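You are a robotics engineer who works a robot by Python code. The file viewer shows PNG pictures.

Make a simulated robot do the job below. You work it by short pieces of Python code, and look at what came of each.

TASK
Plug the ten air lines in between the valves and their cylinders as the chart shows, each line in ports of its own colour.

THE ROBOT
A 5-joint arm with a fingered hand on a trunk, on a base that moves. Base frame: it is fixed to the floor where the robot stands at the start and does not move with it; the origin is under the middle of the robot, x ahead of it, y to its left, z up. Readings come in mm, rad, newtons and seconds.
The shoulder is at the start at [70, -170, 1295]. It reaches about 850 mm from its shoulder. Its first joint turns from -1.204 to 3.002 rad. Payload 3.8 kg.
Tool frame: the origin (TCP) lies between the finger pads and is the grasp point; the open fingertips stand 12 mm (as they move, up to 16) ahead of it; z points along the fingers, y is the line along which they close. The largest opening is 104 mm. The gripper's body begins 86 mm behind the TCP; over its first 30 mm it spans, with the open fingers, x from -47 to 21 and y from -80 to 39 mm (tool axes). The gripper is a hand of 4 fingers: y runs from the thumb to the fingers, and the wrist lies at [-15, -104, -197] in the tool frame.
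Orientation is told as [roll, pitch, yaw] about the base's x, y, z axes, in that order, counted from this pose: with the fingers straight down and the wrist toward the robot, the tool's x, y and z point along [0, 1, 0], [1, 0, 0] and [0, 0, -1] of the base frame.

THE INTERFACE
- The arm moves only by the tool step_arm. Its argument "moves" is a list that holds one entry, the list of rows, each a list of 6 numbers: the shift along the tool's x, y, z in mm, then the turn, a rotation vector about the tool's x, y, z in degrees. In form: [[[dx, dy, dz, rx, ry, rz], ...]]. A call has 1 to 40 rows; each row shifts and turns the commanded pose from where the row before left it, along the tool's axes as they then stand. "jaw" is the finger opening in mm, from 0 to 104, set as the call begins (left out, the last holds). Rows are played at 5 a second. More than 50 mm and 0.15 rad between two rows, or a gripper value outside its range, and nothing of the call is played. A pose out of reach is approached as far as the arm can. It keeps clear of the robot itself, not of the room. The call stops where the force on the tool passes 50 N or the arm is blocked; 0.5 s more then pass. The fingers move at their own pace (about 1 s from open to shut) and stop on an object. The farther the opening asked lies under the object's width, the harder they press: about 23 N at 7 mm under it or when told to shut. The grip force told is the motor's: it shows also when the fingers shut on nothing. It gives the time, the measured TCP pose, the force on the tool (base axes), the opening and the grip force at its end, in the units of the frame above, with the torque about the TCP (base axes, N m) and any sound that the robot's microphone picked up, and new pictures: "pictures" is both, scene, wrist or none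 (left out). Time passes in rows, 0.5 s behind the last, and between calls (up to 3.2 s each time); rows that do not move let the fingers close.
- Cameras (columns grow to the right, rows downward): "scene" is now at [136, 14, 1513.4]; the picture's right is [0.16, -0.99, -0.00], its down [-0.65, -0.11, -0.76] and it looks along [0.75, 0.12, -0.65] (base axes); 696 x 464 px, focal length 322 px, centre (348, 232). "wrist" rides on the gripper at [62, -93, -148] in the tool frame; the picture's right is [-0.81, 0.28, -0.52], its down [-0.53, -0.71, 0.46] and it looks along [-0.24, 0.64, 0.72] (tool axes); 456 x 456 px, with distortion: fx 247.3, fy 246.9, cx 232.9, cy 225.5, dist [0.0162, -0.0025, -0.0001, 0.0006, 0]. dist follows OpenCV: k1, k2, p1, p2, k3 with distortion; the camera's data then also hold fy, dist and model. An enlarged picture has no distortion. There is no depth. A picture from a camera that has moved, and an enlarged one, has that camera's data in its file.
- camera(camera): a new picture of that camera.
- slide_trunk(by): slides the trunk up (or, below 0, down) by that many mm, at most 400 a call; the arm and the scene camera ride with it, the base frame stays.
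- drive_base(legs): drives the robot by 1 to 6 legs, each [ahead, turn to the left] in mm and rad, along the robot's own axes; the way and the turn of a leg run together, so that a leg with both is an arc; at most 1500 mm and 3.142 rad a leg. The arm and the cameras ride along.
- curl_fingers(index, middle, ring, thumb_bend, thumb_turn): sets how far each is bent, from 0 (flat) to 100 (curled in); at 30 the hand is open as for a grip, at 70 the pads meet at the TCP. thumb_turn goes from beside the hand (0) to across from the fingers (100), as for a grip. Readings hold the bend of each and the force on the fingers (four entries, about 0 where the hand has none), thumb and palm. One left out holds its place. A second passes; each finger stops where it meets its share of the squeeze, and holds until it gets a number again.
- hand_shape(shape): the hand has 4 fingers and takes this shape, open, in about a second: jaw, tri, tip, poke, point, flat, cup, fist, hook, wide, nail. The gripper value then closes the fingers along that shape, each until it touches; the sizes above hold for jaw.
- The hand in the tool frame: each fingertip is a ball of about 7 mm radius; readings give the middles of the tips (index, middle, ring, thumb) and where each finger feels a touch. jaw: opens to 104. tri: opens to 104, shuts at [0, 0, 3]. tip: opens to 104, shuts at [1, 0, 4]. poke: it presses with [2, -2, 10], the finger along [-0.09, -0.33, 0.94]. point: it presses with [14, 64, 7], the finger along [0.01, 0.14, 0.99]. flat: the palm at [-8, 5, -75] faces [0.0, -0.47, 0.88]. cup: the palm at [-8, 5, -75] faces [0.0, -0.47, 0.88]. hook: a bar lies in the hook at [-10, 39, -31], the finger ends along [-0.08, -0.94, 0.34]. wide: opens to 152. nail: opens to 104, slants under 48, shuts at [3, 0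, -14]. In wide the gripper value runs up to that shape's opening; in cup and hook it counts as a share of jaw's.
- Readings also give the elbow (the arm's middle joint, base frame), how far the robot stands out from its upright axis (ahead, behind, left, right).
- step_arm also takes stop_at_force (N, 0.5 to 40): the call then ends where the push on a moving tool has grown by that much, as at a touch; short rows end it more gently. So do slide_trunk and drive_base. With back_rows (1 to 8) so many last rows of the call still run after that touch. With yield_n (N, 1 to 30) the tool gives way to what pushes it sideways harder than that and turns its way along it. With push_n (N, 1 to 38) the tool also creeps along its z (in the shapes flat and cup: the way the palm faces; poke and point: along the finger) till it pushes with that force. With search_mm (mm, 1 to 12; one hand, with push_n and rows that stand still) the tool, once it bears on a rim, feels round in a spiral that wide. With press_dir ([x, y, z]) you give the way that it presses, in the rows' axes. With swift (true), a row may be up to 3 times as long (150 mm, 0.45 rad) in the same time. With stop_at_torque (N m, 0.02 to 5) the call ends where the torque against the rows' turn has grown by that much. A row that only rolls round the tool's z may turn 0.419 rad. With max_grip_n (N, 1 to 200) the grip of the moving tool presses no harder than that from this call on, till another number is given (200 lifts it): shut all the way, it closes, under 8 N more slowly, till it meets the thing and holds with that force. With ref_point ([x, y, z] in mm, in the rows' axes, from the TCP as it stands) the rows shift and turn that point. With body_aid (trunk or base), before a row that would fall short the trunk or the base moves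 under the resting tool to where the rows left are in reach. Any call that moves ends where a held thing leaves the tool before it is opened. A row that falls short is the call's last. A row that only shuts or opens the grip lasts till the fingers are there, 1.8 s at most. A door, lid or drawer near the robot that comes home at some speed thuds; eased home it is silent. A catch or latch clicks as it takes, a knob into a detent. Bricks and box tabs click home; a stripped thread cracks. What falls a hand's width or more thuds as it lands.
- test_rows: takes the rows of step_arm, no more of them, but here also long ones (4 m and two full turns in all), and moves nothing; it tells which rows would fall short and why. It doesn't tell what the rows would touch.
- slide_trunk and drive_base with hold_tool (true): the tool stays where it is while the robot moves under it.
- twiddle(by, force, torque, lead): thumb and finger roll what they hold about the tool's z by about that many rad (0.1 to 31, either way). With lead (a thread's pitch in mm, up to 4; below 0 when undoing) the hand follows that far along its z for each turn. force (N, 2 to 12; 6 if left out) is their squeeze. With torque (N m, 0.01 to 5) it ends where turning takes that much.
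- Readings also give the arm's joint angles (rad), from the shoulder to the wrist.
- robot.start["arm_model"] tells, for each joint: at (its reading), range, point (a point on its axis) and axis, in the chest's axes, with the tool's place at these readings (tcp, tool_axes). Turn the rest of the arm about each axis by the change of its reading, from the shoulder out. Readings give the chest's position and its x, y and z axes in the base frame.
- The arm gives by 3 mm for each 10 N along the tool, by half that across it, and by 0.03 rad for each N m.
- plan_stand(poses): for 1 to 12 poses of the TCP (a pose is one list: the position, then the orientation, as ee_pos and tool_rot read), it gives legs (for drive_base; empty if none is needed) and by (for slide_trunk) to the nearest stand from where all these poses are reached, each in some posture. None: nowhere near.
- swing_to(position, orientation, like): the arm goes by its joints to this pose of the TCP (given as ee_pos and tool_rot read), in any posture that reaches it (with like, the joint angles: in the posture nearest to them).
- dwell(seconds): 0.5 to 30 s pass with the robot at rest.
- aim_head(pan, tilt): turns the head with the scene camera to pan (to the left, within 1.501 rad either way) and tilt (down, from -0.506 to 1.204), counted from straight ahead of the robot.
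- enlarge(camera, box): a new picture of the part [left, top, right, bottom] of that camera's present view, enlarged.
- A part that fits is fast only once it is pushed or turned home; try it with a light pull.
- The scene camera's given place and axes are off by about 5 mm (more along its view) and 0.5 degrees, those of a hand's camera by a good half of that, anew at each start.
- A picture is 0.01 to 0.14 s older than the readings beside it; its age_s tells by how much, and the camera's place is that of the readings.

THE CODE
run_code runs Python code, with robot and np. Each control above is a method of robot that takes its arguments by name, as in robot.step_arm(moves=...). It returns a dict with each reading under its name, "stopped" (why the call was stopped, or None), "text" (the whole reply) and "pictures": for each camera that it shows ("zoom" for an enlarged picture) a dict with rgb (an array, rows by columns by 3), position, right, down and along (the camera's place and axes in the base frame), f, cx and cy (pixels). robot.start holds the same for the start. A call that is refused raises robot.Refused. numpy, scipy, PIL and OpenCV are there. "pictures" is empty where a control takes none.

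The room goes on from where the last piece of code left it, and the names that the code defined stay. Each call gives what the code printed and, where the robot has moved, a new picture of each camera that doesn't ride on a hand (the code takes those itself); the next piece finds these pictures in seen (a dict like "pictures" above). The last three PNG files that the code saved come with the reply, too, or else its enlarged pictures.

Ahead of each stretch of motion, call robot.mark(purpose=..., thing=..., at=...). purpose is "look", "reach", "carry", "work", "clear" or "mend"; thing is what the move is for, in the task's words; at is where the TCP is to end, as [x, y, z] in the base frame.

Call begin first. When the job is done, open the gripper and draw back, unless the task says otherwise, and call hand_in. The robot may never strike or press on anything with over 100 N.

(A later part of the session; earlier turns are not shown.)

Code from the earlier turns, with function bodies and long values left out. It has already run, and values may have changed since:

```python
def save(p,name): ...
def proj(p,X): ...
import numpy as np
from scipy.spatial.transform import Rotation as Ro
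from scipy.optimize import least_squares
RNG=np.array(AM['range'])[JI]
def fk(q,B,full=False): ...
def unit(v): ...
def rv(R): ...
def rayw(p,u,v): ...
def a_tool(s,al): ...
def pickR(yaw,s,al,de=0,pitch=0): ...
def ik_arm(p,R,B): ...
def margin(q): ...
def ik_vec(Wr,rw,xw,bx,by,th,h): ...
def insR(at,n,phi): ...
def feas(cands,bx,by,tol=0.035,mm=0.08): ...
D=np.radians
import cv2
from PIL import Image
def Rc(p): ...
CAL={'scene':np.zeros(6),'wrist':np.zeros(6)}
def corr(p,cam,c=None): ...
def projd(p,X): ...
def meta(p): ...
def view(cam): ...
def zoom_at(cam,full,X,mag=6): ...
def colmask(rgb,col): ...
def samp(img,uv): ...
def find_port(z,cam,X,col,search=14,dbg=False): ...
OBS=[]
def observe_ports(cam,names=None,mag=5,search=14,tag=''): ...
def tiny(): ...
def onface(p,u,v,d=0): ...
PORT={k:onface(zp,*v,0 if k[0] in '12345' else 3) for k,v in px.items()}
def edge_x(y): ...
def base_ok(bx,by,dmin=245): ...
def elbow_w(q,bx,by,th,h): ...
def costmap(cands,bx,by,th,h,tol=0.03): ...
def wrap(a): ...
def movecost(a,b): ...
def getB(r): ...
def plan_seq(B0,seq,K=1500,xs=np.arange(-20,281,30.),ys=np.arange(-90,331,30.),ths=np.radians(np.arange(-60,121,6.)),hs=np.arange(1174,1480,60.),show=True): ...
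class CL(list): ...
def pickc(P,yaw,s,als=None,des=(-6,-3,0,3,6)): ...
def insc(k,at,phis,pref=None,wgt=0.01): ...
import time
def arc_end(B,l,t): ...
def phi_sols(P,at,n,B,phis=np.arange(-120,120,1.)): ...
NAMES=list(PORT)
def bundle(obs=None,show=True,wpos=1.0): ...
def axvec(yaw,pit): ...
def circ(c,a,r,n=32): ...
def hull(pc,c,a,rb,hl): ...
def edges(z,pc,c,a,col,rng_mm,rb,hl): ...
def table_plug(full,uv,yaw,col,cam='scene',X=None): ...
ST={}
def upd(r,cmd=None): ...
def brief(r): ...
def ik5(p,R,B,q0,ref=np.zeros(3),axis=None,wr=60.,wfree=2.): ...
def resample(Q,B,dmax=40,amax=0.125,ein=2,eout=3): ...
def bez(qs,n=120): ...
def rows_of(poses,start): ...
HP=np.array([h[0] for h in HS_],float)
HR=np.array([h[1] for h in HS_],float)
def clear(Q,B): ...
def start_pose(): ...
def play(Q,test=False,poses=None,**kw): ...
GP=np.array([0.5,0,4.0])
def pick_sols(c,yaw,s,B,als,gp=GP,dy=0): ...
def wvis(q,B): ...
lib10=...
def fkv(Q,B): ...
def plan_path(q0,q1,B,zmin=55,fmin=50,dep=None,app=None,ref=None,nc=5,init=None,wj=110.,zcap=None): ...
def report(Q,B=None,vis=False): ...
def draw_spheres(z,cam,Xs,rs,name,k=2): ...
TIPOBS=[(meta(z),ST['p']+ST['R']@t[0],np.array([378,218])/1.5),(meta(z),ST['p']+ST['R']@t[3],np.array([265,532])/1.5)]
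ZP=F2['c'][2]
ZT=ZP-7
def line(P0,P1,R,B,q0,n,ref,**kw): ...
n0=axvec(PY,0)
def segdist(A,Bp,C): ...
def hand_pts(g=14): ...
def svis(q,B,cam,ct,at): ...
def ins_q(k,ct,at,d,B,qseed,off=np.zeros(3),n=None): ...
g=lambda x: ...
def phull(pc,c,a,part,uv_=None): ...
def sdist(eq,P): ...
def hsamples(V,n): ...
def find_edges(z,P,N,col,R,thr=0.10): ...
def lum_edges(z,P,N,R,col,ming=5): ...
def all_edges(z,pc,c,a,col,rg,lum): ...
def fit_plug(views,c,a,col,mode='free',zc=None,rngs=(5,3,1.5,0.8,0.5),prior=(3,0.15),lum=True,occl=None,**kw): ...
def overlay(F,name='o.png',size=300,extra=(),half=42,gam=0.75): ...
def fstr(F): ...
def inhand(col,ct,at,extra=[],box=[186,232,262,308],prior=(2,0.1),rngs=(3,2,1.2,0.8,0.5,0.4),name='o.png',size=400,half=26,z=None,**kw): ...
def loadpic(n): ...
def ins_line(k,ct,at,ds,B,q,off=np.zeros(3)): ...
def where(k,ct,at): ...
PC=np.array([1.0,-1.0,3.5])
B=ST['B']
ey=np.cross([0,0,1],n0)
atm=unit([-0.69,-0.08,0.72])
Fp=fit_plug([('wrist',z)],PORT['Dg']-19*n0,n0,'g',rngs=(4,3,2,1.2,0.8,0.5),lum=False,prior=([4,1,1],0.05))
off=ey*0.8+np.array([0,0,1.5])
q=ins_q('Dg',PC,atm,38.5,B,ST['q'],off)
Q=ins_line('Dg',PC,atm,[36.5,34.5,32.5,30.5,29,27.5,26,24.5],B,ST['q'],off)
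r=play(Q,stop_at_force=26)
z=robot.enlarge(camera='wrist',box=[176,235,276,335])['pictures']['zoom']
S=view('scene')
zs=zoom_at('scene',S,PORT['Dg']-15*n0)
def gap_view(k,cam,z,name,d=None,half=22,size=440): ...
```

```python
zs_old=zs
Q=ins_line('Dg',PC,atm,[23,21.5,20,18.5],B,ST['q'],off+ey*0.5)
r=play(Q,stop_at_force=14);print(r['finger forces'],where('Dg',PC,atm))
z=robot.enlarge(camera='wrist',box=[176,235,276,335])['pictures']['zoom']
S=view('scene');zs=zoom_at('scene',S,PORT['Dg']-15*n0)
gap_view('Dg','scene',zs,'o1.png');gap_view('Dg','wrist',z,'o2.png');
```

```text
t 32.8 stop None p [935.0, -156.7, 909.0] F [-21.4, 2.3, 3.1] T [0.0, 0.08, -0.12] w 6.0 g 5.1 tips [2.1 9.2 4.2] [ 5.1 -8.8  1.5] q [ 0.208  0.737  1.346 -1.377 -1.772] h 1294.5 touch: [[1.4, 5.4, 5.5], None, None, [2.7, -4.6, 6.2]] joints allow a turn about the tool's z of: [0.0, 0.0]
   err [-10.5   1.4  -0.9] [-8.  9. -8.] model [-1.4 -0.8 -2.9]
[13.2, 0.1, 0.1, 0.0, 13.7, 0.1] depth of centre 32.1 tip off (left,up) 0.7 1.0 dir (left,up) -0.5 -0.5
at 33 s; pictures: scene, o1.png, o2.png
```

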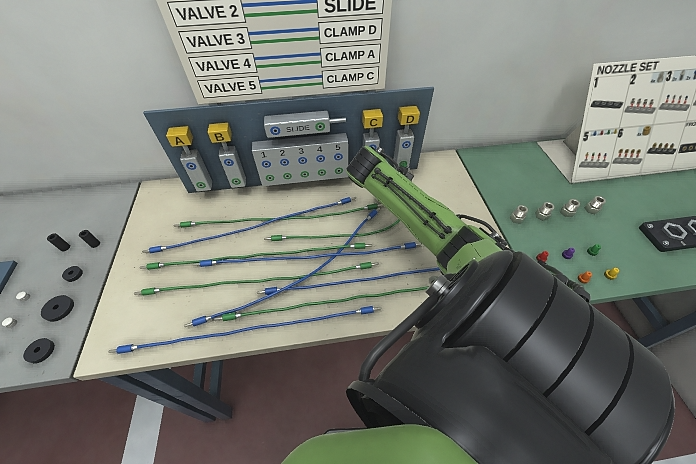

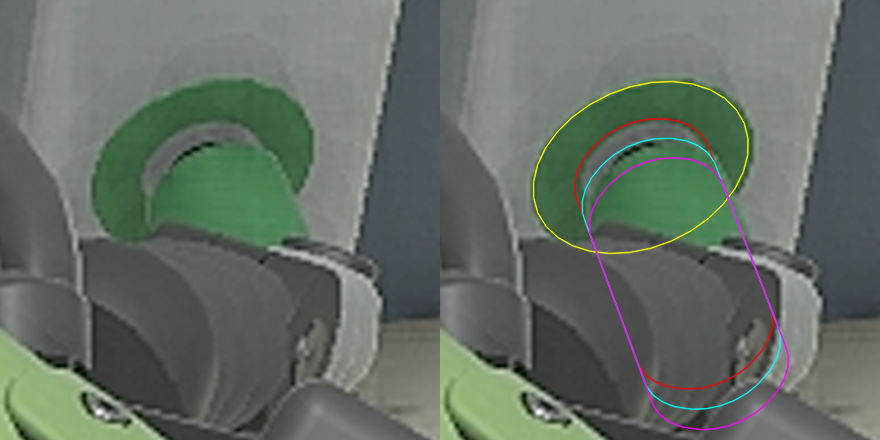

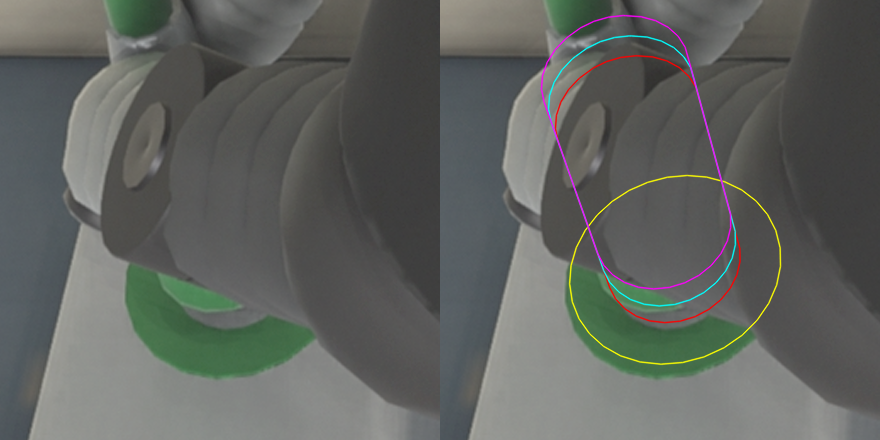

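```python
def push(ds,dirv=None,**kw):
    """shift the commanded pose by the running sums ds along a base direction, turning as the arm needs"""
    dirv=n0 if dirv is None else dirv;p,R=start_pose()
    poses=[(p+dirv*d,R) for d in ds];return play(None,poses=poses,**kw)
r=push([1.75,3.5,5.25,7],stop_at_force=14);print(r['finger forces'],where('Dg',PC,atm))
z=robot.enlarge(camera='wrist',box=[176,235,276,335])['pictures']['zoom']
S=view('scene');zs=zoom_at('scene',S,PORT['Dg']-15*n0)
gap_view('Dg','scene',zs,'o1.png');gap_view('Dg','wrist',z,'o2.png');
```

```text
t 33.9 stop None p [939.2, -157.0, 908.8] F [-27.2, 4.6, 1.5] T [-0.01, 0.1, -0.13] w 6.3 g 5.0 tips [2.1 9.2 4.2] [ 5.1 -7.9  2.2] q [ 0.23   0.733  1.318 -1.368 -1.785] h 1294.2 touch: [[0.7, 5.7, 6.3], None, None, [3.0, -5.2, 6.2]] joints allow a turn about the tool's z of: [0.0, 0.0] heard: snap
   err [-13.3   0.7  -1.1] [ -6.  13. -12.] model [-0.   0.7 -3.2]
[19.0, 0.0, 0.1, 0.0, 14.3, 0.0] depth of centre 27.9 tip off (left,up) 0.0 0.7 dir (left,up) -0.7 -0.8
at 34 s; pictures: scene, o1.png, o2.png
```

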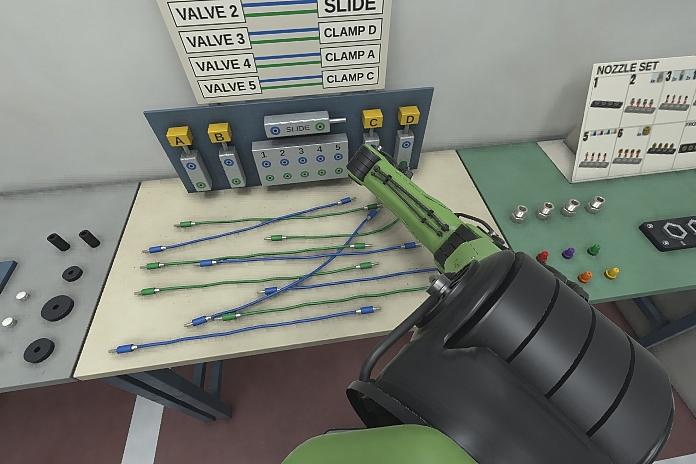

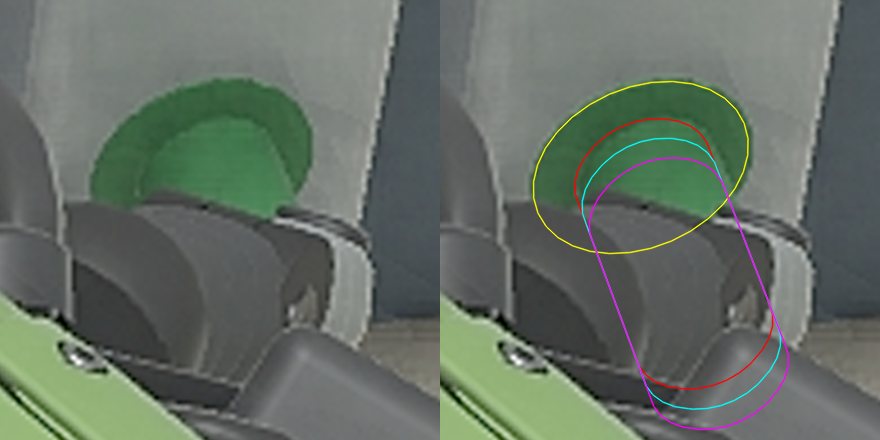

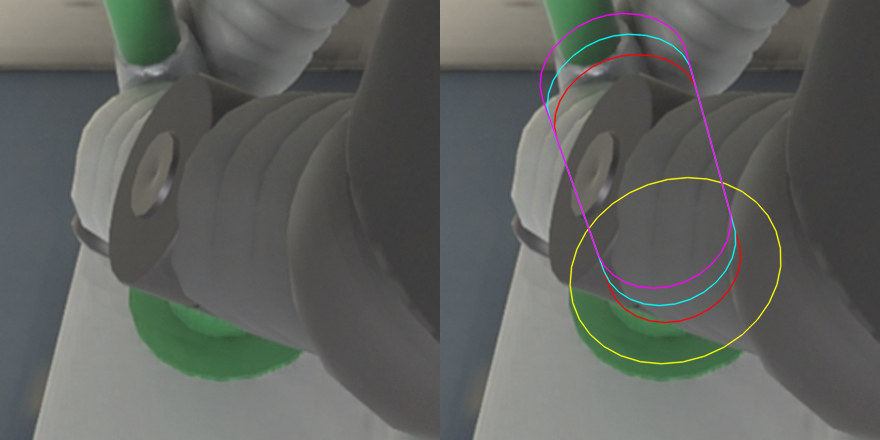

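```python
B0=np.array([183.8,16.7,np.arctan2(0.6697,0.7426),1295.0])
S=view('scene');F=table_plug(S,(272,238),95,'g');print(fstr(F));overlay(F,'o1.png',300,half=60)
for x in pick_sols(F['c'],F['yaw'],1,B0,[15,20,25,30,35]): print(x)
for k in ('3g',):
    for al in (20,30): print(al,[(ph,q.round(2).tolist(),[float(x[0].round()) for x in clear([q],B0)]) for ph,q in phi_sols(PORT[k]-20*n0,a_tool(1,D(al)),n0,B0)])
```

```text
c [783.9 184.9 857.3] yaw 90.4 pit 0.1 n [169] med [0.07]
(15, np.float64(-0.01), array([ 0.184,  0.277,  1.735, -1.284,  0.854]))
(20, np.float64(-4.52), array([ 0.114,  0.298,  1.768, -1.143,  0.919]))
(25, np.float64(-8.49), array([ 0.048,  0.317,  1.782, -0.987,  0.978]))
(30, np.float64(-11.96), array([-0.004,  0.339,  1.776, -0.836,  1.04 ]))
(35, np.float64(-15.03), array([-0.053,  0.351,  1.753, -0.657,  1.083]))
20 [(np.float64(26.0), [0.68, 0.42, 1.11, -1.66, 2.18], [41.0, -9.0, 223.0])]
30 [(np.float64(30.0), [0.56, 0.43, 1.27, -1.58, 2.36], [39.0, 10.0, 199.0])]
at 34 s; pictures: o1.png
```

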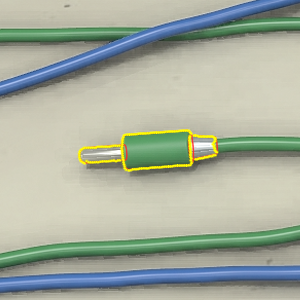

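```python
for th in (30,36,42,48,54,60,66):
    Bq=B0.copy();Bq[2]=D(th)
    print(th,[(al,float(de),q.round(1).tolist()) for al,de,q in pick_sols(F['c'],F['yaw'],1,Bq,[22,30,38]) if abs(de)<10])
    print('     ins',[(al,float(ph),q.round(1).tolist()) for al in (22,30,38) for ph,q in phi_sols(PORT['3g']-20*n0,a_tool(1,D(al)),n0,Bq)])
    print('     g1R',[(al,float(de),q.round(1).tolist()) for al,de,q in pick_sols(np.array([865,-63,ZP]),-81,-1,Bq,[46,50,54]) if abs(de)<10])
```

```text
30 [(22, 0.86, [0.3, 0.0, 1.6, -1.2, 0.7])]
     ins [(22, 37.0, [0.8, 0.2, 1.0, -1.5, 2.1]), (30, 41.0, [0.7, 0.2, 1.1, -1.4, 2.3]), (38, 46.0, [0.6, 0.2, 1.2, -1.4, 2.4])]
     g1R []
36 [(22, -3.47, [0.2, 0.2, 1.7, -1.1, 0.8])]
     ins [(22, 32.0, [0.7, 0.3, 1.1, -1.6, 2.2]), (30, 36.0, [0.6, 0.3, 1.2, -1.5, 2.3]), (38, 41.0, [0.5, 0.3, 1.3, -1.4, 2.5])]
     g1R []
42 [(22, -6.15, [0.1, 0.3, 1.8, -1.1, 0.9])]
     ins [(22, 27.0, [0.7, 0.4, 1.1, -1.6, 2.2]), (30, 30.0, [0.6, 0.4, 1.3, -1.6, 2.4]), (38, 35.0, [0.5, 0.4, 1.4, -1.5, 2.5])]
     g1R []
48 [(22, -7.68, [-0.0, 0.5, 1.8, -1.1, 1.1])]
     ins [(22, 21.0, [0.6, 0.5, 1.2, -1.7, 2.3]), (30, 24.0, [0.5, 0.5, 1.3, -1.6, 2.4]), (38, 29.0, [0.4, 0.5, 1.4, -1.6, 2.6])]
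     g1R []
54 [(22, -8.33, [-0.2, 0.6, 1.9, -1.0, 1.4]), (30, -8.86, [-0.2, 0.7, 1.9, -0.8, 1.5]), (38, -7.86, [-0.3, 0.7, 1.8, -0.6, 1.7])]
     ins [(22, 14.0, [0.5, 0.6, 1.2, -1.8, 2.3]), (30, 17.0, [0.4, 0.6, 1.3, -1.7, 2.4]), (38, 22.0, [0.3, 0.7, 1.4, -1.6, 2.6])]
     g1R []
60 [(22, -8.14, [-0.3, 0.8, 1.9, -1.0, 1.7]), (30, -6.22, [-0.4, 0.9, 1.9, -0.8, 1.8]), (38, -2.44, [-0.5, 0.9, 1.8, -0.6, 2.0])]
     ins [(22, 7.0, [0.4, 0.7, 1.2, -1.8, 2.3]), (22, 61.0, [-1.1, 1.9, 1.3, 0.2, -1.6]), (30, 9.0, [0.3, 0.7, 1.3, -1.8, 2.5]), (30, 63.0, [-1.1, 1.9, 1.4, -0.0, -1.5]), (38, 13.0, [0.2, 0.8, 1.4, -1.7, 2.6]), (38, 63.0, [-1.1, 1.9, 1.5, -0.2, -1.4])]
     g1R [(46, -0.96, [-0.3, 1.0, 1.6, -1.5, 0.8]), (50, -6.95, [-0.2, 0.9, 1.5, -1.6, 0.6])]
66 [(22, -6.81, [-0.5, 1.1, 1.9, -1.0, 2.0]), (30, -1.11, [-0.7, 1.2, 1.9, -0.8, 2.3]), (38, 8.79, [-0.8, 1.3, 1.8, -0.5, 2.6])]
     ins [(22, -1.0, [0.4, 0.8, 1.2, -1.9, 2.4]), (22, 80.0, [-0.8, 1.4, 1.2, 0.4, -1.8]), (30, 1.0, [0.2, 0.8, 1.3, -1.8, 2.5]), (38, 4.0, [0.2, 0.8, 1.4, -1.8, 2.7])]
     g1R [(46, 8.17, [-0.6, 1.1, 1.7, -1.5, 1.2]), (50, 4.01, [-0.5, 1.0, 1.6, -1.5, 1.1]), (54, -1.0, [-0.4, 1.0, 1.6, -1.6, 0.9])]
at 34 s; pictures: none, as the robot has not moved
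```

```python
robot.mark(purpose='work',thing='green air line in clamp D: light pull',at=(ST['p']-6*n0).round().tolist())
r=push([-8,-16,-21,-23]);print(r['finger forces'],where('Dg',PC,atm))
S=view('scene');gap_view('Dg','scene',zoom_at('scene',S,PORT['Dg']-15*n0),'o1.png',size=300)
DONE=['Dg']
lib13='''
HP2,HR2=hand_pts(19)
def obstacles(skip=()):
    P=[np.array([0,0,0.])];Rr=[1]
    for k in DONE:
        if k in skip: continue
        for d,dz,rr in ((7,0,7),(19,0,7),(31,0,5),(45,-1,3),(60,-4,3),(78,-10,3)): P.append(PORT[k]-d*n0+[0,0,dz]);Rr.append(rr)
    return np.array(P),np.array(Rr)
def obclear(Q,B,skip=(),HPx=None):
    OP,OR=obstacles(skip);p,R,_=fkv(np.array(Q),B);X=p[:,None]+np.einsum('nij,kj->nki',R,HP2 if HPx is None else HPx)
    return (np.linalg.norm(X[:,:,None]-OP[None,None],axis=3)-HR2[None,:,None]-OR[None,None]).min(1)
'''
exec(lib13)
lib10=lib10.replace("    _,_,ze,fe,_=cl(np.array([q0,q1]))","    _,_,ze,fe,_=cl(np.array([q0,q1]));oe=obclear([q0,q1],B)").replace("        return np.r_[np.diff(P,axis=0).ravel(),","        ol=np.minimum(14,np.minimum(oe[0]+0.25*d0,oe[1]+0.25*d1));ob=np.clip(ol-obclear(Q,B),0,None).max(1)*3\n        return np.r_[ob,np.diff(P,axis=0).ravel(),")
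exec(lib10)
def exit_path(B,at,out=28,back=16):
    p,R=start_pose();e=np.cross([0,1,0],at);e=unit(e if e[2]>0 else -e);dv=-(R@e)*out-n0*back;P=p+R@PC
    q0=ik5(P,R,B,ST['q'],PC)
    return np.r_[[q0],line(P,P+dv,R,B,q0,8,PC)],dv
B=ST['B'];print(B,B0)
Bn=B.copy();Bn[2]=D(63)
for x in pick_sols(F['c'],F['yaw'],1,Bn,[28,32,35,38]): print(x)
al,de,qg=pick_sols(F['c'],F['yaw'],1,Bn,[33])[0];Rg=pickR(D(F['yaw']),1,D(al),D(de))
qa=ik5(F['c']+[0,0,60],Rg,Bn,qg,GP)
Qe,dv=exit_path(B,atm)
Qd=np.r_[Qe[:-1],plan_path(Qe[-1],qa,B,dep=unit(dv)*15+[0,0,12],zmin=55)];Q=resample(Qd,B,amax=0.14);report(Q);print(obclear(Q,B).min(1).round())
print([np.round(min(clear([qa],B+[0,0,D(t),0])[1]),0) for t in (0,7,14,21)])
print(play(Q,test=True))
```

```text
t 34.6 stop None p [938.1, -156.4, 909.6] F [-3.2, 1.2, 2.6] T [0.0, -0.03, -0.02] w 5.5 g 5.2 tips [1.3 9.1 4.6] [ 3.6 -8.9  3.2] q [ 0.194  0.744  1.367 -1.375 -1.761] h 1294.3 touch: [[2.3, 5.2, 6.1], None, None, [2.1, -5.2, 6.9]] out of reach, approached as far as the arm can: row 3 (row 3: the arm can't take that pose from this posture; short by 6.0 mm and 0.017 rad) joints allow a turn about the tool's z of: [0.0, 0.0]
   err [ 8.5  2.7 -0.3] [-9.  0. -0.] model [ 0.9 -0.  -0.6]
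[4.5, 0.0, 0.0, 0.0, 6.6, 0.1] depth of centre 28.9 tip off (left,up) 1.1 1.9 dir (left,up) -0.0 -0.0
[ 185.1     18.1      0.734 1294.3  ] [ 183.8     16.7      0.734 1295.   ]
(28, np.float64(-5.16), array([-0.496,  1.004,  1.901, -0.847,  2.001]))
(32, np.float64(-2.76), array([-0.538,  1.053,  1.876, -0.743,  2.125]))
(35, np.float64(-0.58), array([-0.566,  1.08 ,  1.855, -0.666,  2.206]))
(38, np.float64(1.9), array([-0.589,  1.099,  1.831, -0.592,  2.279]))
0 [ 922. -148.  912.] [ 0.15  0.74  1.45 -1.43 -1.73] 17.0 34.0 201.0 
1 [ 909. -129.  919.] [ 0.15  0.72  1.54 -1.5  -1.71] 25.0 46.0 197.0 
2 [ 902. -123.  927.] [ 0.12  0.73  1.6  -1.5  -1.56] 33.0 49.0 197.0 
3 [ 897. -121.  929.] [ 0.09  0.74  1.64 -1.48 -1.41] 36.0 50.0 198.0 
4 [ 893. -120.  930.] [ 0.07  0.76  1.67 -1.45 -1.26] 38.0 50.0 200.0 
5 [ 889. -118.  930.] [ 0.04  0.77  1.7  -1.42 -1.11] 41.0 50.0 202.0 
6 [ 885. -115.  930.] [ 0.01  0.79  1.73 -1.39 -0.95] 45.0 51.0 205.0 
7 [ 881. -113.  930.] [-0.02  0.81  1.76 -1.36 -0.79] 49.0 52.0 209.0 
8 [ 878. -109.  930.] [-0.05  0.83  1.79 -1.33 -0.63] 54.0 54.0 213.0 
9 [ 874. -106.  930.] [-0.08  0.85  1.82 -1.3  -0.47] 60.0 56.0 219.0 
10 [ 871. -103.  930.] [-0.12  0.88  1.85 -1.27 -0.3 ] 64.0 59.0 226.0 
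11 [867. -99. 930.] [-0.15  0.91  1.87 -1.24 -0.13] 67.0 62.0 234.0 
12 [863. -96. 930.] [-0.19  0.94  1.9  -1.22  0.05] 68.0 65.0 242.0 
13 [859. -93. 929.] [-0.23  0.97  1.92 -1.19  0.23] 69.0 69.0 252.0 
14 [855. -89. 929.] [-0.27  1.01  1.94 -1.17  0.41] 68.0 73.0 262.0 
15 [851. -85. 928.] [-0.31  1.05  1.96 -1.14  0.6 ] 66.0 78.0 273.0 
16 [847. -82. 927.] [-0.35  1.09  1.97 -1.12  0.79] 64.0 82.0 285.0 
17 [842. -78. 927.] [-0.39  1.13  1.99 -1.1   0.98] 62.0 87.0 298.0 
18 [838. -73. 926.] [-0.44  1.17  2.   -1.07  1.18] 61.0 91.0 312.0 
19 [833. -69. 926.] [-0.48  1.22  2.01 -1.05  1.37] 60.0 94.0 326.0 
20 [829. -65. 925.] [-0.53  1.26  2.02 -1.03  1.57] 59.0 97.0 340.0 
21 [824. -61. 924.] [-0.58  1.31  2.03 -1.    1.77] 59.0 101.0 354.0 
22 [819. -57. 923.] [-0.62  1.35  2.04 -0.98  1.96] 58.0 104.0 367.0 
23 [815. -53. 923.] [-0.67  1.4   2.04 -0.96  2.16] 58.0 108.0 380.0 
24 [810. -48. 922.] [-0.71  1.44  2.05 -0.94  2.35] 58.0 112.0 392.0 
25 [806. -45. 921.] [-0.75  1.48  2.05 -0.93  2.5 ] 58.0 115.0 401.0 
26 [804. -43. 921.] [-0.77  1.5   2.05 -0.92  2.59] 59.0 118.0 406.0 
27 [803. -42. 920.] [-0.78  1.51  2.06 -0.91  2.64] 59.0 119.0 409.0 
[ 10.  25.  32.  36.  40.  44.  48.  49.  51.  53.  56.  60.  64.  68.  74.  80.  86.  92.  95.  95.  93.  92.  91.  92.  94.  96.  98. 100.]
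[np.float64(119.0), np.float64(109.0), np.float64(108.0), np.float64(117.0)]
would fall short: row 24, 28 (row 24: the arm can't take that pose from this posture; short by 4.0 mm and 0.07 rad; the last pose is in reach with the trunk moved by 100.0 mm; with body_aid the robot looks for a place from which the rows are in reach)
at 35 s; pictures: scene, o1.png
```

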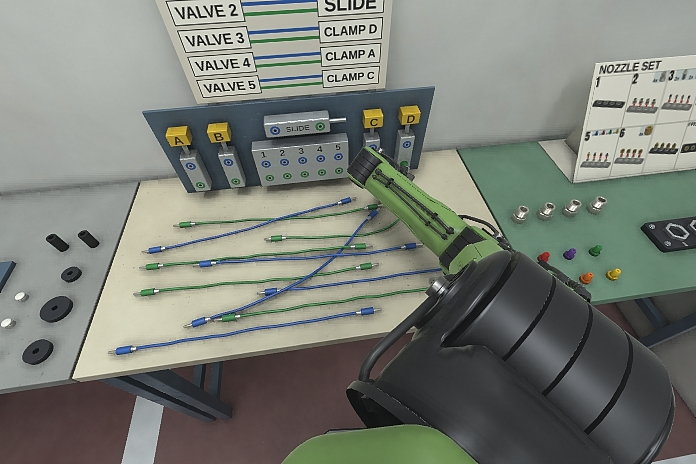

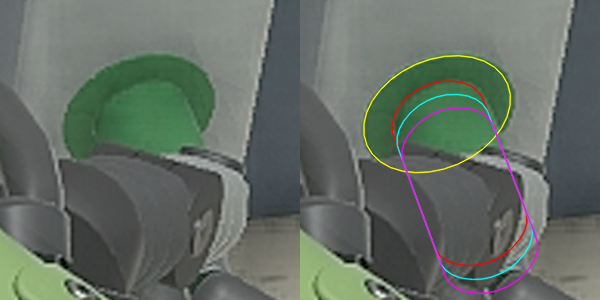

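```python
KEY='fingertips at the last pose, as now bent (base frame)'
def tr(row): return np.array(robot.test_rows(moves=[[row]])[KEY])
def cmd_pose():
    L=2000.
    A=[tr([s*L*(i==0),s*L*(i==1),s*L*(i==2),0,0,0]).mean(0) for i in (0,1) for s in (1,-1)]
    x=unit(A[0]-A[1]);y=unit(A[2]-A[3]);R=Ro.from_matrix(np.array([x,y,np.cross(x,y)]).T).as_matrix()
    # half turns about x, y, z cancel the fingertip offsets
    T=[tr([0.13,0.21,0.37,0,0,0]).mean(0)-R@[0.13,0.21,0.37]]+[tr([0,0,0]+[179.9*(j==i) for j in range(3)]).mean(0) for i in range(3)]
    return np.mean(T,0),R
t0=time.time();pc_,Rc_=cmd_pose();print(time.time()-t0)
print('cmd',pc_,'assumed',ST['cmd'][0],'meas',ST['p'])
print(rv(Rc_@ST['cmd'][1].T)*1000,rv(Rc_@ST['R'].T)*1000)
tiny()
```

```text
Traceback (most recent call last):
  File "code51", line 11, in <module>
    t0=time.time();pc_,Rc_=cmd_pose();print(time.time()-t0)
                           ~~~~~~~~^^
  File "code51", line 6, in cmd_pose
    A=[tr([s*L*(i==0),s*L*(i==1),s*L*(i==2),0,0,0]).mean(0) for i in (0,1) for s in (1,-1)]
       ~~^^^^^^^^^^^^^^^^^^^^^^^^^^^^^^^^^^^^^^^^^^
  File "code51", line 3, in tr
    def tr(row): return np.array(robot.test_rows(moves=[[row]])[KEY])
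                                 ~~~~~~~~~~~~~~~^^^^^^^^^^^^^^^
Refused: 2000.0 is not a number from -1500 to 1500
at 35 s; pictures: none, as the robot has not moved
```

```python
def cmd_pose():
    L=1400.
    A=[tr([s*L*(i==0),s*L*(i==1),s*L*(i==2),0,0,0]).mean(0) for i in (0,1) for s in (1,-1)]
    x=unit(A[0]-A[1]);y=unit(A[2]-A[3]);R=Ro.from_matrix(np.array([x,y,np.cross(x,y)]).T).as_matrix()
    T=[np.mean(A,0)]+[tr([0,0,0]+[179.9*(j==i) for j in range(3)]).mean(0) for i in range(3)]
    return np.mean(T,0),R
t0=time.time();pc_,Rc_=cmd_pose();print(time.time()-t0)
print('cmd',pc_,'assumed',ST['cmd'][0],'meas',ST['p'])
print(rv(Rc_@ST['cmd'][1].T)*1000,rv(Rc_@ST['R'].T)*1000)
tiny()
```

```text
5.487614631652832
cmd [ 937.719 -157.891  907.531] assumed [ 929.577 -159.103  909.919] meas [ 938.1 -156.4  909.6]
[-8.179 -2.341  1.35 ] [ 1.254 -2.558  1.814]
at 35 s; pictures: scene, t.png
```

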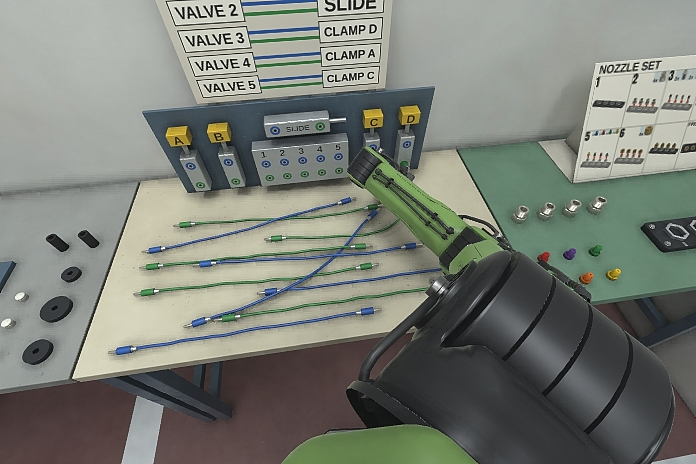

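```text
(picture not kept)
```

```python
ST['cmd']=(pc_,Rc_)
def lift_cfg(q,B,zc,wxy=0.6):
    P0=fk(q,B)[0]
    def f(x):
        p,R=fk(x,B);X=p+HP@R.T
        return np.r_[(x-q)*110,(p-P0)[:2]*wxy,np.clip(zc-(X[:,2]-HR-ZT),0,None)*8,np.clip(0.1-(x-RNG[:,0]),0,None)*2000,np.clip(0.1-(RNG[:,1]-x),0,None)*2000]
    return least_squares(f,q).x
qa=lift_cfg(qg,Bn,50);print(qg,qa,fk(qa,Bn)[0]-F['c'],np.degrees(rv(fk(qa,Bn)[1]@Rg.T)))
Qe,dv=exit_path(B,atm)
Qd=np.r_[Qe[:-1],plan_path(Qe[-1],qa,B,dep=unit(dv)*15+[0,0,12],zmin=50)];Q=resample(Qd,B,amax=0.14);print(len(Q),clear(Q,B)[0].round(),obclear(Q,B).min(1).round())
print(play(Q,test=True));tiny()
```

```text
[-0.547  1.055  1.871 -0.722  2.14 ] [-0.521  1.177  1.946 -0.773  2.152] [12.197 27.039 55.279] [-0.141 -5.488  4.139]
28 [15. 23. 32. 36. 39. 42. 45. 50. 54. 60. 63. 65. 65. 65. 64. 61. 59. 57. 55. 53. 52. 51. 50. 50. 50. 50. 50. 50.] [  9.  27.  32.  36.  40.  45.  51.  52.  54.  57.  59.  63.  67.  72.  78.  84.  91.  99. 104. 104. 104. 102. 100.  99. 100.  99.  99.  99.]
every row is in reach
at 35 s; pictures: scene, t.png
```

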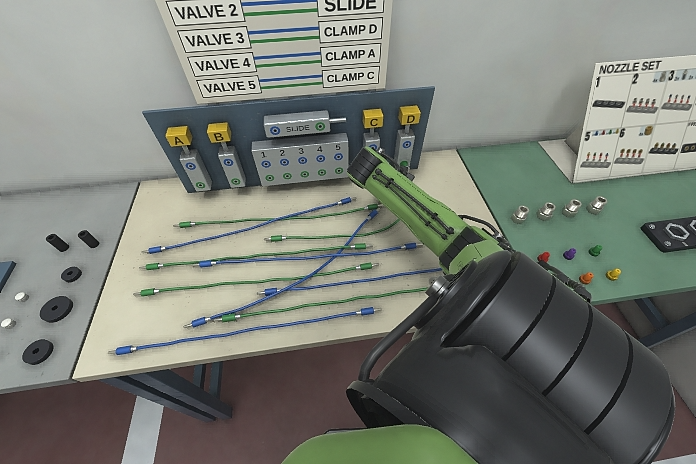

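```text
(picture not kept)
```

```python
Q=np.r_[Qe[1:2],resample(Qd[1:],B,amax=0.14,ein=3)]
robot.mark(purpose='clear',thing='green air line in clamp D',at=fk(qa,B)[0].round().tolist())
r=play(Q,jaw=30)
save(view('scene'),'o1.png')
robot.mark(purpose='reach',thing='green air line, left plug',at=fk(qa,Bn)[0].round().tolist())
r=robot.drive_base(legs=[[0,float(D(63)-ST['B'][2])]]);upd(r);print(brief(r),ST['B'],np.degrees(ST['B'][2]))
print(observe_ports('scene',tag='s6'));print(observe_ports('wrist',tag='w6',mag=3))
save(view('wrist'),'w.png')
```

```text
t 41.5 stop None p [824.5, -18.8, 912.7] F [0.8, 0.0, -0.7] T [0.0, 0.02, 0.0] w 27.6 g 0.1 tips [ 0.6 21.1  3.7] [  0.1 -22.9   3.4] q [-0.515  1.171  1.943 -0.773  2.143] h 1294.3 joints allow a turn about the tool's z of: [0.0, 0.0]
   err [-0.5  0.2  0.2] [ 2. -2. -2.] model [ 1.8 -0.5 -0.2]
t 43.1 stop None p [796.2, 209.4, 912.3] F [-0.3, -0.3, -0.2] T [0.03, -0.01, 0.0] w 27.6 g 0.2 tips [ 0.6 21.1  3.7] [  0.1 -22.9   3.4] q [-0.517  1.171  1.943 -0.771  2.147] h 1294.6  [ 186.1     17.6      1.097 1294.6  ] 62.87123394062633
['Ab', 'Ag', 'Bb', 'Bg', '1b', '1g', '2b', '2g', '3b', '3g', 'Sb', '4b', '4g', '5b', '5g', 'Cb', 'Cg', 'Db', 'Sg']
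['Ab', 'Ag', 'Bb', 'Bg', '1b', '2b', '3b', 'Sb']
at 43 s; pictures: scene, o1.png, w.png
```

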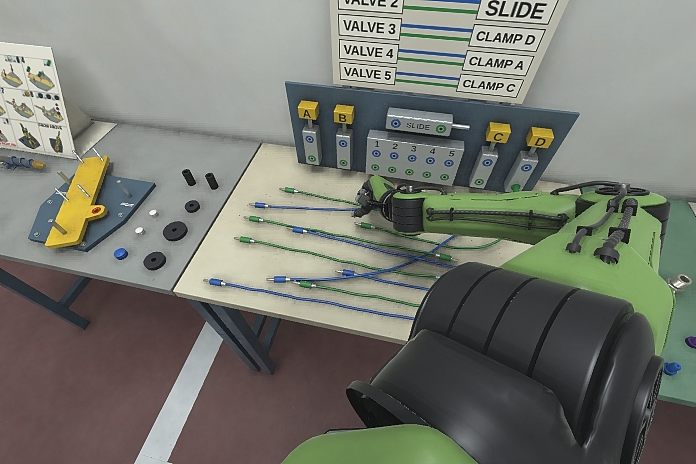

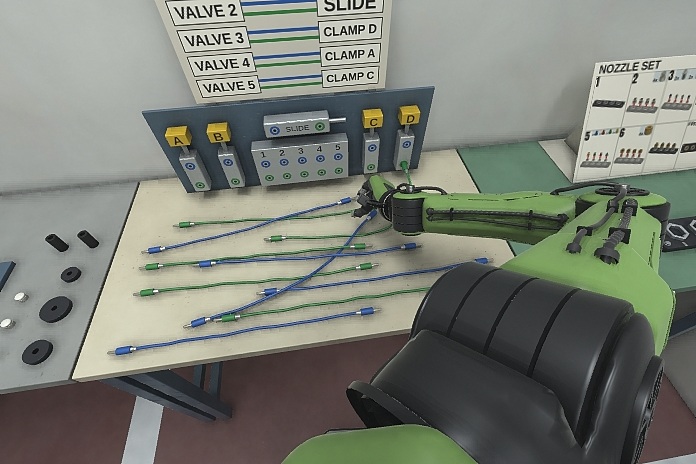

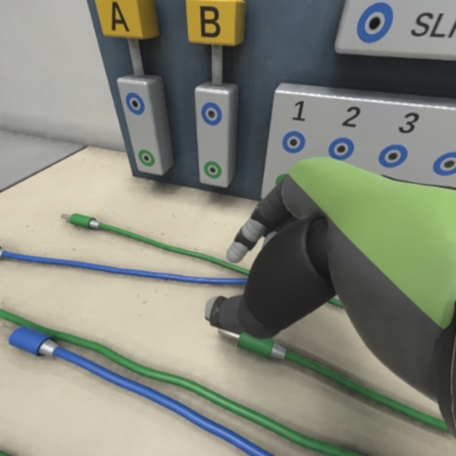

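```python
s,tags=bundle();print(PORT['Dg'],PORT['3g'])
for t,e in zip(tags,s.x[72:].reshape(-1,6)*[1,1,1,1e3,1e3,1e3]): print(t,e.round(2))
S=view('scene');W=view('wrist')
Fa=fit_plug([('scene',zoom_at('scene',S,F['c'])),('wrist',zoom_at('wrist',W,F['c'],3.5)),F['views'][0]],F['c'],F['a'],'g',rngs=(3,2,1.2,0.8,0.5));print(fstr(Fa));overlay(Fa,'o1.png')
pp=np.array([PORT[k] for k in NAMES if k[0] in '12345']);k=np.polyfit(pp[:,1],pp[:,0],1);PY=-np.arctan(k[0]);n0=axvec(PY,0);ey=np.cross([0,0,1],n0);print(np.degrees(PY))
for k in NAMES: print(k,np.round([(PORT[k]-PORT['3g'])@v for v in (n0,ey,[0,0,1])],2),end=' ')
```

```text
rms mm 0.032 n 91
scene [ 0.4 -0.2  7.3] [ 4.5 -6.5  3.9] sd [0.9 1.6 0.8] [1.8 1.1 1.3]
wrist [ 0.5 -0.4  9.6] [ 0.5  2.  -1.8] sd [0.4 0.5 0.7] [1.4 1.2 1.2]
port sd [1.01 0.4  0.67]
[ 969.224 -159.473  907.673] [952.891 109.703 907.404]
('s0', 'scene') [ 0.03  0.03  0.08 -0.18  0.09  0.06]
('s1', 'scene') [-0.04  0.01 -0.09  0.   -0.26  0.15]
('s6', 'scene') [ 0.02 -0.04  0.01  0.21  0.13 -0.19]
('w0', 'wrist') [ 0.16 -0.11 -0.04  0.87  0.68  0.69]
('w1', 'wrist') [ 0.11  0.09 -0.02 -0.19  0.42  0.44]
('w2', 'wrist') [-0.11 -0.14 -0.03  0.49 -0.3  -0.21]
('w3', 'wrist') [-0.06  0.23  0.3  -0.77 -0.3   0.09]
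('w5', 'wrist') [ 0.08 -0.17 -0.1   0.05  0.05 -0.23]
('w6', 'wrist') [-0.2  -0.01  0.03 -0.12 -0.35 -0.9 ]
c [784.5 184.5 856.5] yaw 91.1 pit 1.5 n [141, 96, 169] med [0.08, 0.12, 0.12]
3.494328488732226
Ab [ -0.31 269.82  64.03] Ag [ -0.25 269.83   0.09] Bb [ -0.38 179.83  64.11] Bg [ -0.26 179.88   0.13] 1b [-0.13 91.91 46.98] 1g [ 0.02 91.96 -0.04] 2b [-0.21 45.91 47.07] 2g [-0.05 45.95  0.03] 3b [-0.21 -0.06 47.07] 3g [0. 0. 0.] 4b [ -0.15 -46.    47.07] 4g [ -0.01 -45.97   0.04] 5b [ -0.13 -91.94  47.08] 5g [ -0.04 -91.93   0.08] Cb [  -0.18 -179.86   64.15] Cg [  -0.11 -179.81    0.21] Db [  -0.5  -269.56   64.36] Dg [  -0.1  -269.67    0.27] Sb [ -0.31  51.88 140.96] Sg [ -0.33 -52.05 140.99]
at 43 s; pictures: o1.png
```

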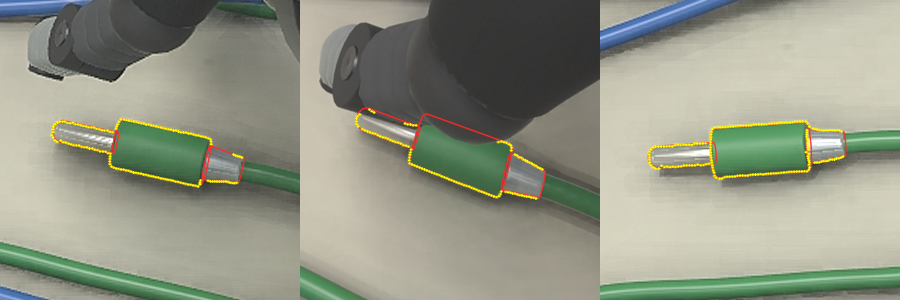

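```python
LAY={'Ab':(270,64),'Ag':(270,0),'Bb':(180,64),'Bg':(180,0),'Cb':(-180,64),'Cg':(-180,0),'Db':(-270,64),'Dg':(-270,0),'Sb':(52,141),'Sg':(-52,141)}
for i in range(5): LAY[f'{i+1}b']=(92-46*i,47);LAY[f'{i+1}g']=(92-46*i,0)
lib14='''
def bundle(show=True):
    global PY,n0,ey
    obs=OBS;LL=np.array([LAY[k] for k in NAMES],float)
    Rs=np.array([Ro.from_matrix(Rc(o['p'])).as_matrix() for o in obs]);Os=np.array([o['p']['position'] for o in obs])
    xy=np.array([[(o['uv'][0]-o['p']['cx'])/o['p']['f'],(o['uv'][1]-o['p']['cy'])/o['p']['f']] for o in obs])
    ci=np.array([o['cam']=='wrist' for o in obs]).astype(int);pi=np.array([NAMES.index(o['name']) for o in obs])
    tags=sorted(set((o['tag'],o['cam']) for o in obs));ti=np.array([tags.index((o['tag'],o['cam'])) for o in obs]);nt=len(tags)
    def XX(x): return x[12:15]+LL[:,:1]*np.array([-np.sin(x[15]),np.cos(x[15]),0])+LL[:,1:]*np.array([0,0,1.])
    def f(x):
        c=x[:12].reshape(2,6);X=XX(x);e=x[16:].reshape(nt,6);cc=c[ci]+e[ti]
        d=np.einsum('nji,nj->ni',Rs,X[pi]-Os)-cc[:,:3];d=Ro.from_rotvec(-cc[:,3:]).apply(d)
        ex=[(proj(corr(p_,'wrist',c[1]),X_)-uv_)/p_['f']*175/0.9 for p_,X_,uv_ in TIPOBS]
        return np.r_[((d[:,:2]-xy*d[:,2:])/0.1).ravel(),np.ravel(ex),c[0,:3]/[4,4,10],c[0,3:]/0.009,c[1,:3]/[2.5,2.5,8],c[1,3:]/0.005,(e[:,:3]/0.3).ravel(),(e[:,3:]/0.0008).ravel()]
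    s=least_squares(f,np.r_[CAL['scene'],CAL['wrist'],PORT['3g'],PY,np.zeros(nt*6)],loss='soft_l1',x_scale='jac')
    CAL['scene']=s.x[:6];CAL['wrist']=s.x[6:12];PY=s.x[15];n0=axvec(PY,0);ey=np.cross([0,0,1],n0)
    for k,X in zip(NAMES,XX(s.x)): PORT[k]=X
    sd=np.sqrt(np.diag(np.linalg.inv(s.jac.T@s.jac)))
    if show:
        print('rms',(s.fun[:2*len(obs)]*0.1).std().round(3),'n',len(obs),'3g',PORT['3g'].round(2),sd[12:15].round(2),'yaw',np.degrees(PY).round(2),[(c,CAL[c][:3].round(1).tolist(),(CAL[c][3:]*1000).round(1).tolist()) for c in CAL])
    return s,tags
def sync():
    ST['cmd']=cmd_pose();d=ST['p']-ST['cmd'][0];print('   sync: meas-cmd',d.round(1),(rv(ST['R']@ST['cmd'][1].T)*1000).round())
def qcmd(B=None):
    p,R=start_pose();return ik5(p,R,ST['B'] if B is None else B,ST['q'],wr=200.)
def best_pick(c,yaw,s,B,al0,als,wde=1.0,dys=(0,)):
    o=[]
    for dy in dys:
        o+=[(abs(de)*wde+abs(al-al0)*0.35+abs(dy)*0.8+np.abs(q-ST['q']).max()*1.5+20*np.clip(0.15-margin(q),0,1),al,de,dy,q) for al,de,q in pick_sols(c,yaw,s,B,als,dy=dy)]
    o.sort(key=lambda x:x[0]);_,al,de,dy,q=o[0];return al,de,q,pickR(D(yaw+dy),s,D(al),D(de))
ZTIP=857.9
def pick_path(F,s,al0,als,back=3,g=21,q0=None,B=None,dys=(0,),h=16,dz=0,zmin=45,**kw):
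    B=ST['B'] if B is None else B;c=F['c']-F['a']*back
    al,de,qg,Rg=best_pick(c,F['yaw'],s,B,al0,als,dys=dys);c=c.copy();c[2]=ZTIP+g*abs(np.sin(D(de)))+dz
    qg=ik5(c,Rg,B,qg,GP);Ql=line(c,c+[0,0,h],Rg,B,qg,8,GP)[::-1];q0=qcmd() if q0 is None else q0
    Qd=plan_path(q0,Ql[0],B,app=[0,0,8],zmin=zmin,**kw)
    print('pick al',al,'de',de,'q',qg.round(2),'pinch',c.round(1))
    return Qd,np.r_[Ql,[qg]],c
def join_slow(Qd,Ql,B,nl=3,**kw):
    i=np.round(np.interp(np.arange(1,nl+1),[0,nl*0.67,nl],[0,(len(Ql)-1)*0.8,len(Ql)-1])).astype(int)
    return np.r_[resample(Qd,B,amax=0.14,eout=1,**kw),Ql[i]]
def grip(n=1):
    cmd=ST['cmd'];r=robot.step_arm(moves=[[[0]*6]*n],jaw=0);upd(r,cmd);print(brief(r),r['finger forces']);return r
'''
exec(lib14)
bundle()
Fa=fit_plug(Fa['views'],Fa['c'],Fa['a'],'g',rngs=(1.2,0.8,0.5));print(fstr(Fa))
sync()
Qd,Ql,c=pick_path(Fa,1,33,[29,31,33,35],nc=2)
Q=join_slow(Qd,Ql,ST['B']);report(Q);print(play(Q,test=True));tiny()
```

```text
rms 0.021 n 91 3g [953.08 109.82 907.45] [0.51 0.28 0.39] yaw 3.57 [('scene', [-0.1, -1.6, 6.6], [3.1, -6.1, 3.7]), ('wrist', [0.5, -0.7, 9.4], [0.2, 1.6, -1.4])]
c [784.3 184.7 857.1] yaw 90.9 pit 1.2 n [142, 98, 173] med [0.08, 0.11, 0.12]
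   sync: meas-cmd [-0.  -0.9  0.2] [-0. -1.  0.]
pick al 35 de -0.36 q [-0.58  1.09  1.86 -0.65  2.21] pinch [784.4 181.7 858. ]
0 [793. 203. 904.] [-0.55  1.18  1.94 -0.75  2.2 ] 42.0 107.0 320.0 
1 [788. 187. 890.] [-0.62  1.21  1.93 -0.72  2.3 ] 28.0 112.0 331.0 
2 [784. 179. 877.] [-0.63  1.19  1.9  -0.68  2.32] 16.0 115.0 325.0 
3 [784. 179. 871.] [-0.61  1.15  1.89 -0.67  2.28] 10.0 115.0 314.0 
4 [784. 179. 865.] [-0.59  1.11  1.87 -0.66  2.23] 4.0 115.0 303.0 
5 [784. 179. 861.] [-0.58  1.09  1.86 -0.65  2.21] 0.0 115.0 297.0 
every row is in reach
at 43 s; pictures: scene, t.png
```

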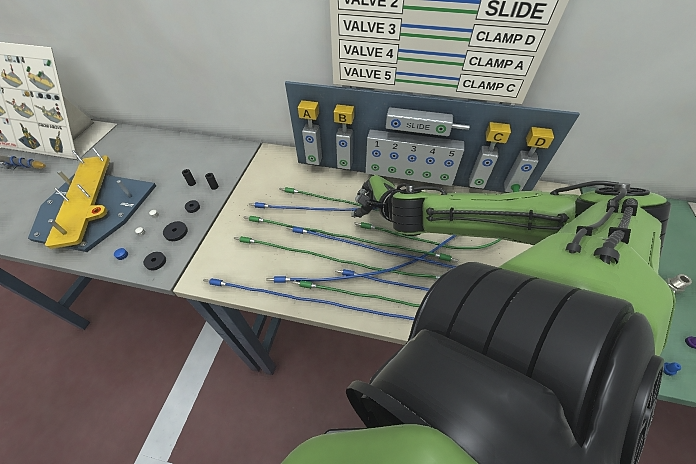

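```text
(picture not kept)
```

```python
robot.mark(purpose='reach',thing='green air line, left plug',at=fk(Q[-1],ST['B'])[0].round().tolist())
r=play(Q,stop_at_force=6);print('pinch',ST['p']+ST['R']@GP,c,r['finger forces'])
z=robot.enlarge(camera='wrist',box=[166,215,296,345])['pictures']['zoom']
S=view('scene');zs=zoom_at('scene',S,c+[0,0,20],5)
```

```text
t 46.2 stop None p [783.9, 179.0, 861.8] F [-0.5, -0.2, 2.5] T [0.02, 0.04, 0.03] w 28.0 g 0.0 tips [ 0.6 21.1  3.7] [  2.2 -22.9   2.8] q [-0.585  1.1    1.855 -0.649  2.218] h 1294.7 touch: [None, None, None, [-3.9, -24.9, 12.0]] joints allow a turn about the tool's z of: [0.0, 0.0]
   err [-0.5  0.1  0.8] [0. 1. 0.] model [ 1.4 -0.8  0.4]
pinch [783.872 181.704 858.811] [784.364 181.651 858.032] [0.0, 0.0, 0.1, 0.0, 2.9, 0.1]
at 46 s; pictures: scene, 214_zoom.png, 216_zoom.png
```

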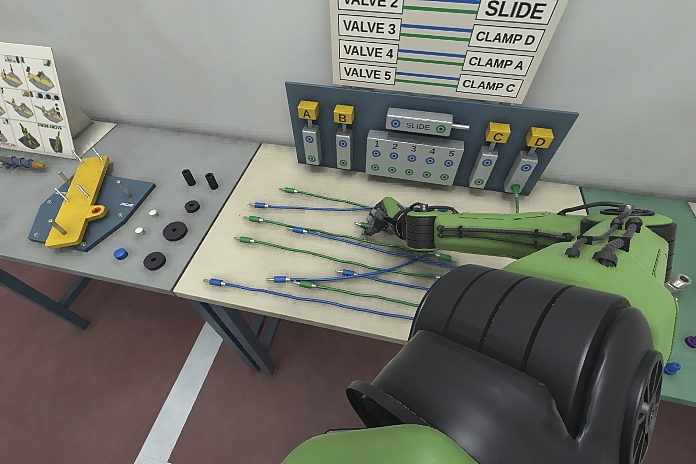

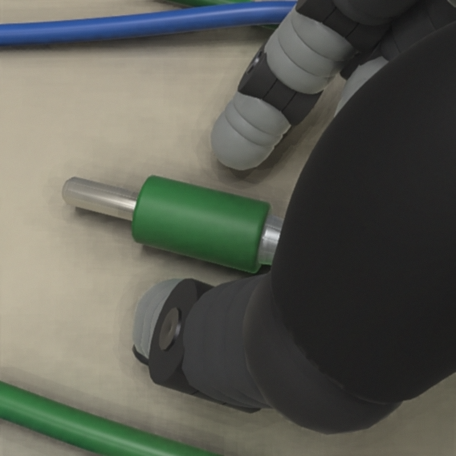

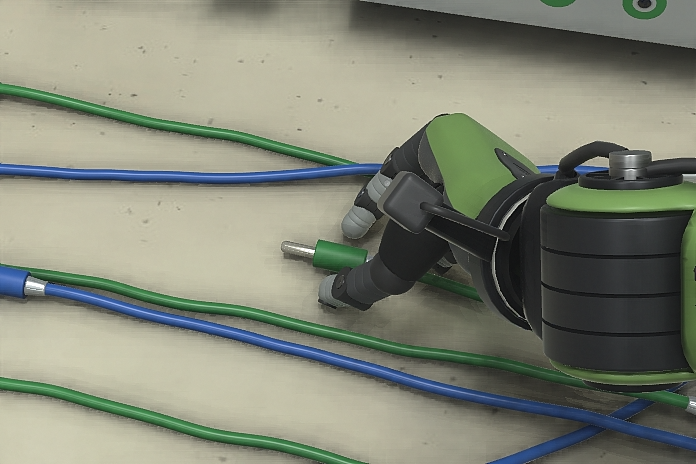

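```python
ZTIP=859.2
p,R=start_pose();q=ik5(p+[0,0,1.0],R,ST['B'],ST['q'])
r=play([q,q,q],jaw=0);print(r['finger forces'])
at=ST['R'].T@Fa['a'];ct=ST['R'].T@(Fa['c']-ST['p'])+[0,-1.5,0];print(ct,at)
S=view('scene');zs=zoom_at('scene',S,ST['p'])
c_,a_,Fh=inhand('g',ct,at,extra=[('scene',zs)],box=[166,225,266,325],half=36,rngs=(2,1.2,0.8,0.5,0.4))
```

```text
t 47.3 stop None p [784.1, 179.0, 861.7] F [-0.2, -0.4, 1.7] T [-0.01, 0.02, -0.01] w 5.9 g 17.3 tips [1.3 9.7 5. ] [  0.7 -12.8   3.2] q [-0.583  1.098  1.859 -0.654  2.217] h 1294.6 mean force: [-0.56, -0.31, 2.14] touch: [[0.8, 6.6, 6.3], None, None, [0.0, -7.6, 4.8]] joints allow a turn about the tool's z of: [0.0, 0.0]
   err [-0.3  0.1 -0.3] [0. 1. 0.] model [0.6 0.2 1. ]
[8.8, 0.0, 0.0, 0.0, 8.9, 0.0]
[ 1.968 -1.215  7.032] [0.831 0.    0.557]
in hand c [ 4.09 -5.1   3.19] a [ 0.83  -0.001  0.557] tip [29.8 -5.1 20.5] n [60, 93] [0.16, 0.09] tip lateral sd [0.06 0.58]
at 47 s; pictures: scene, o.png
```

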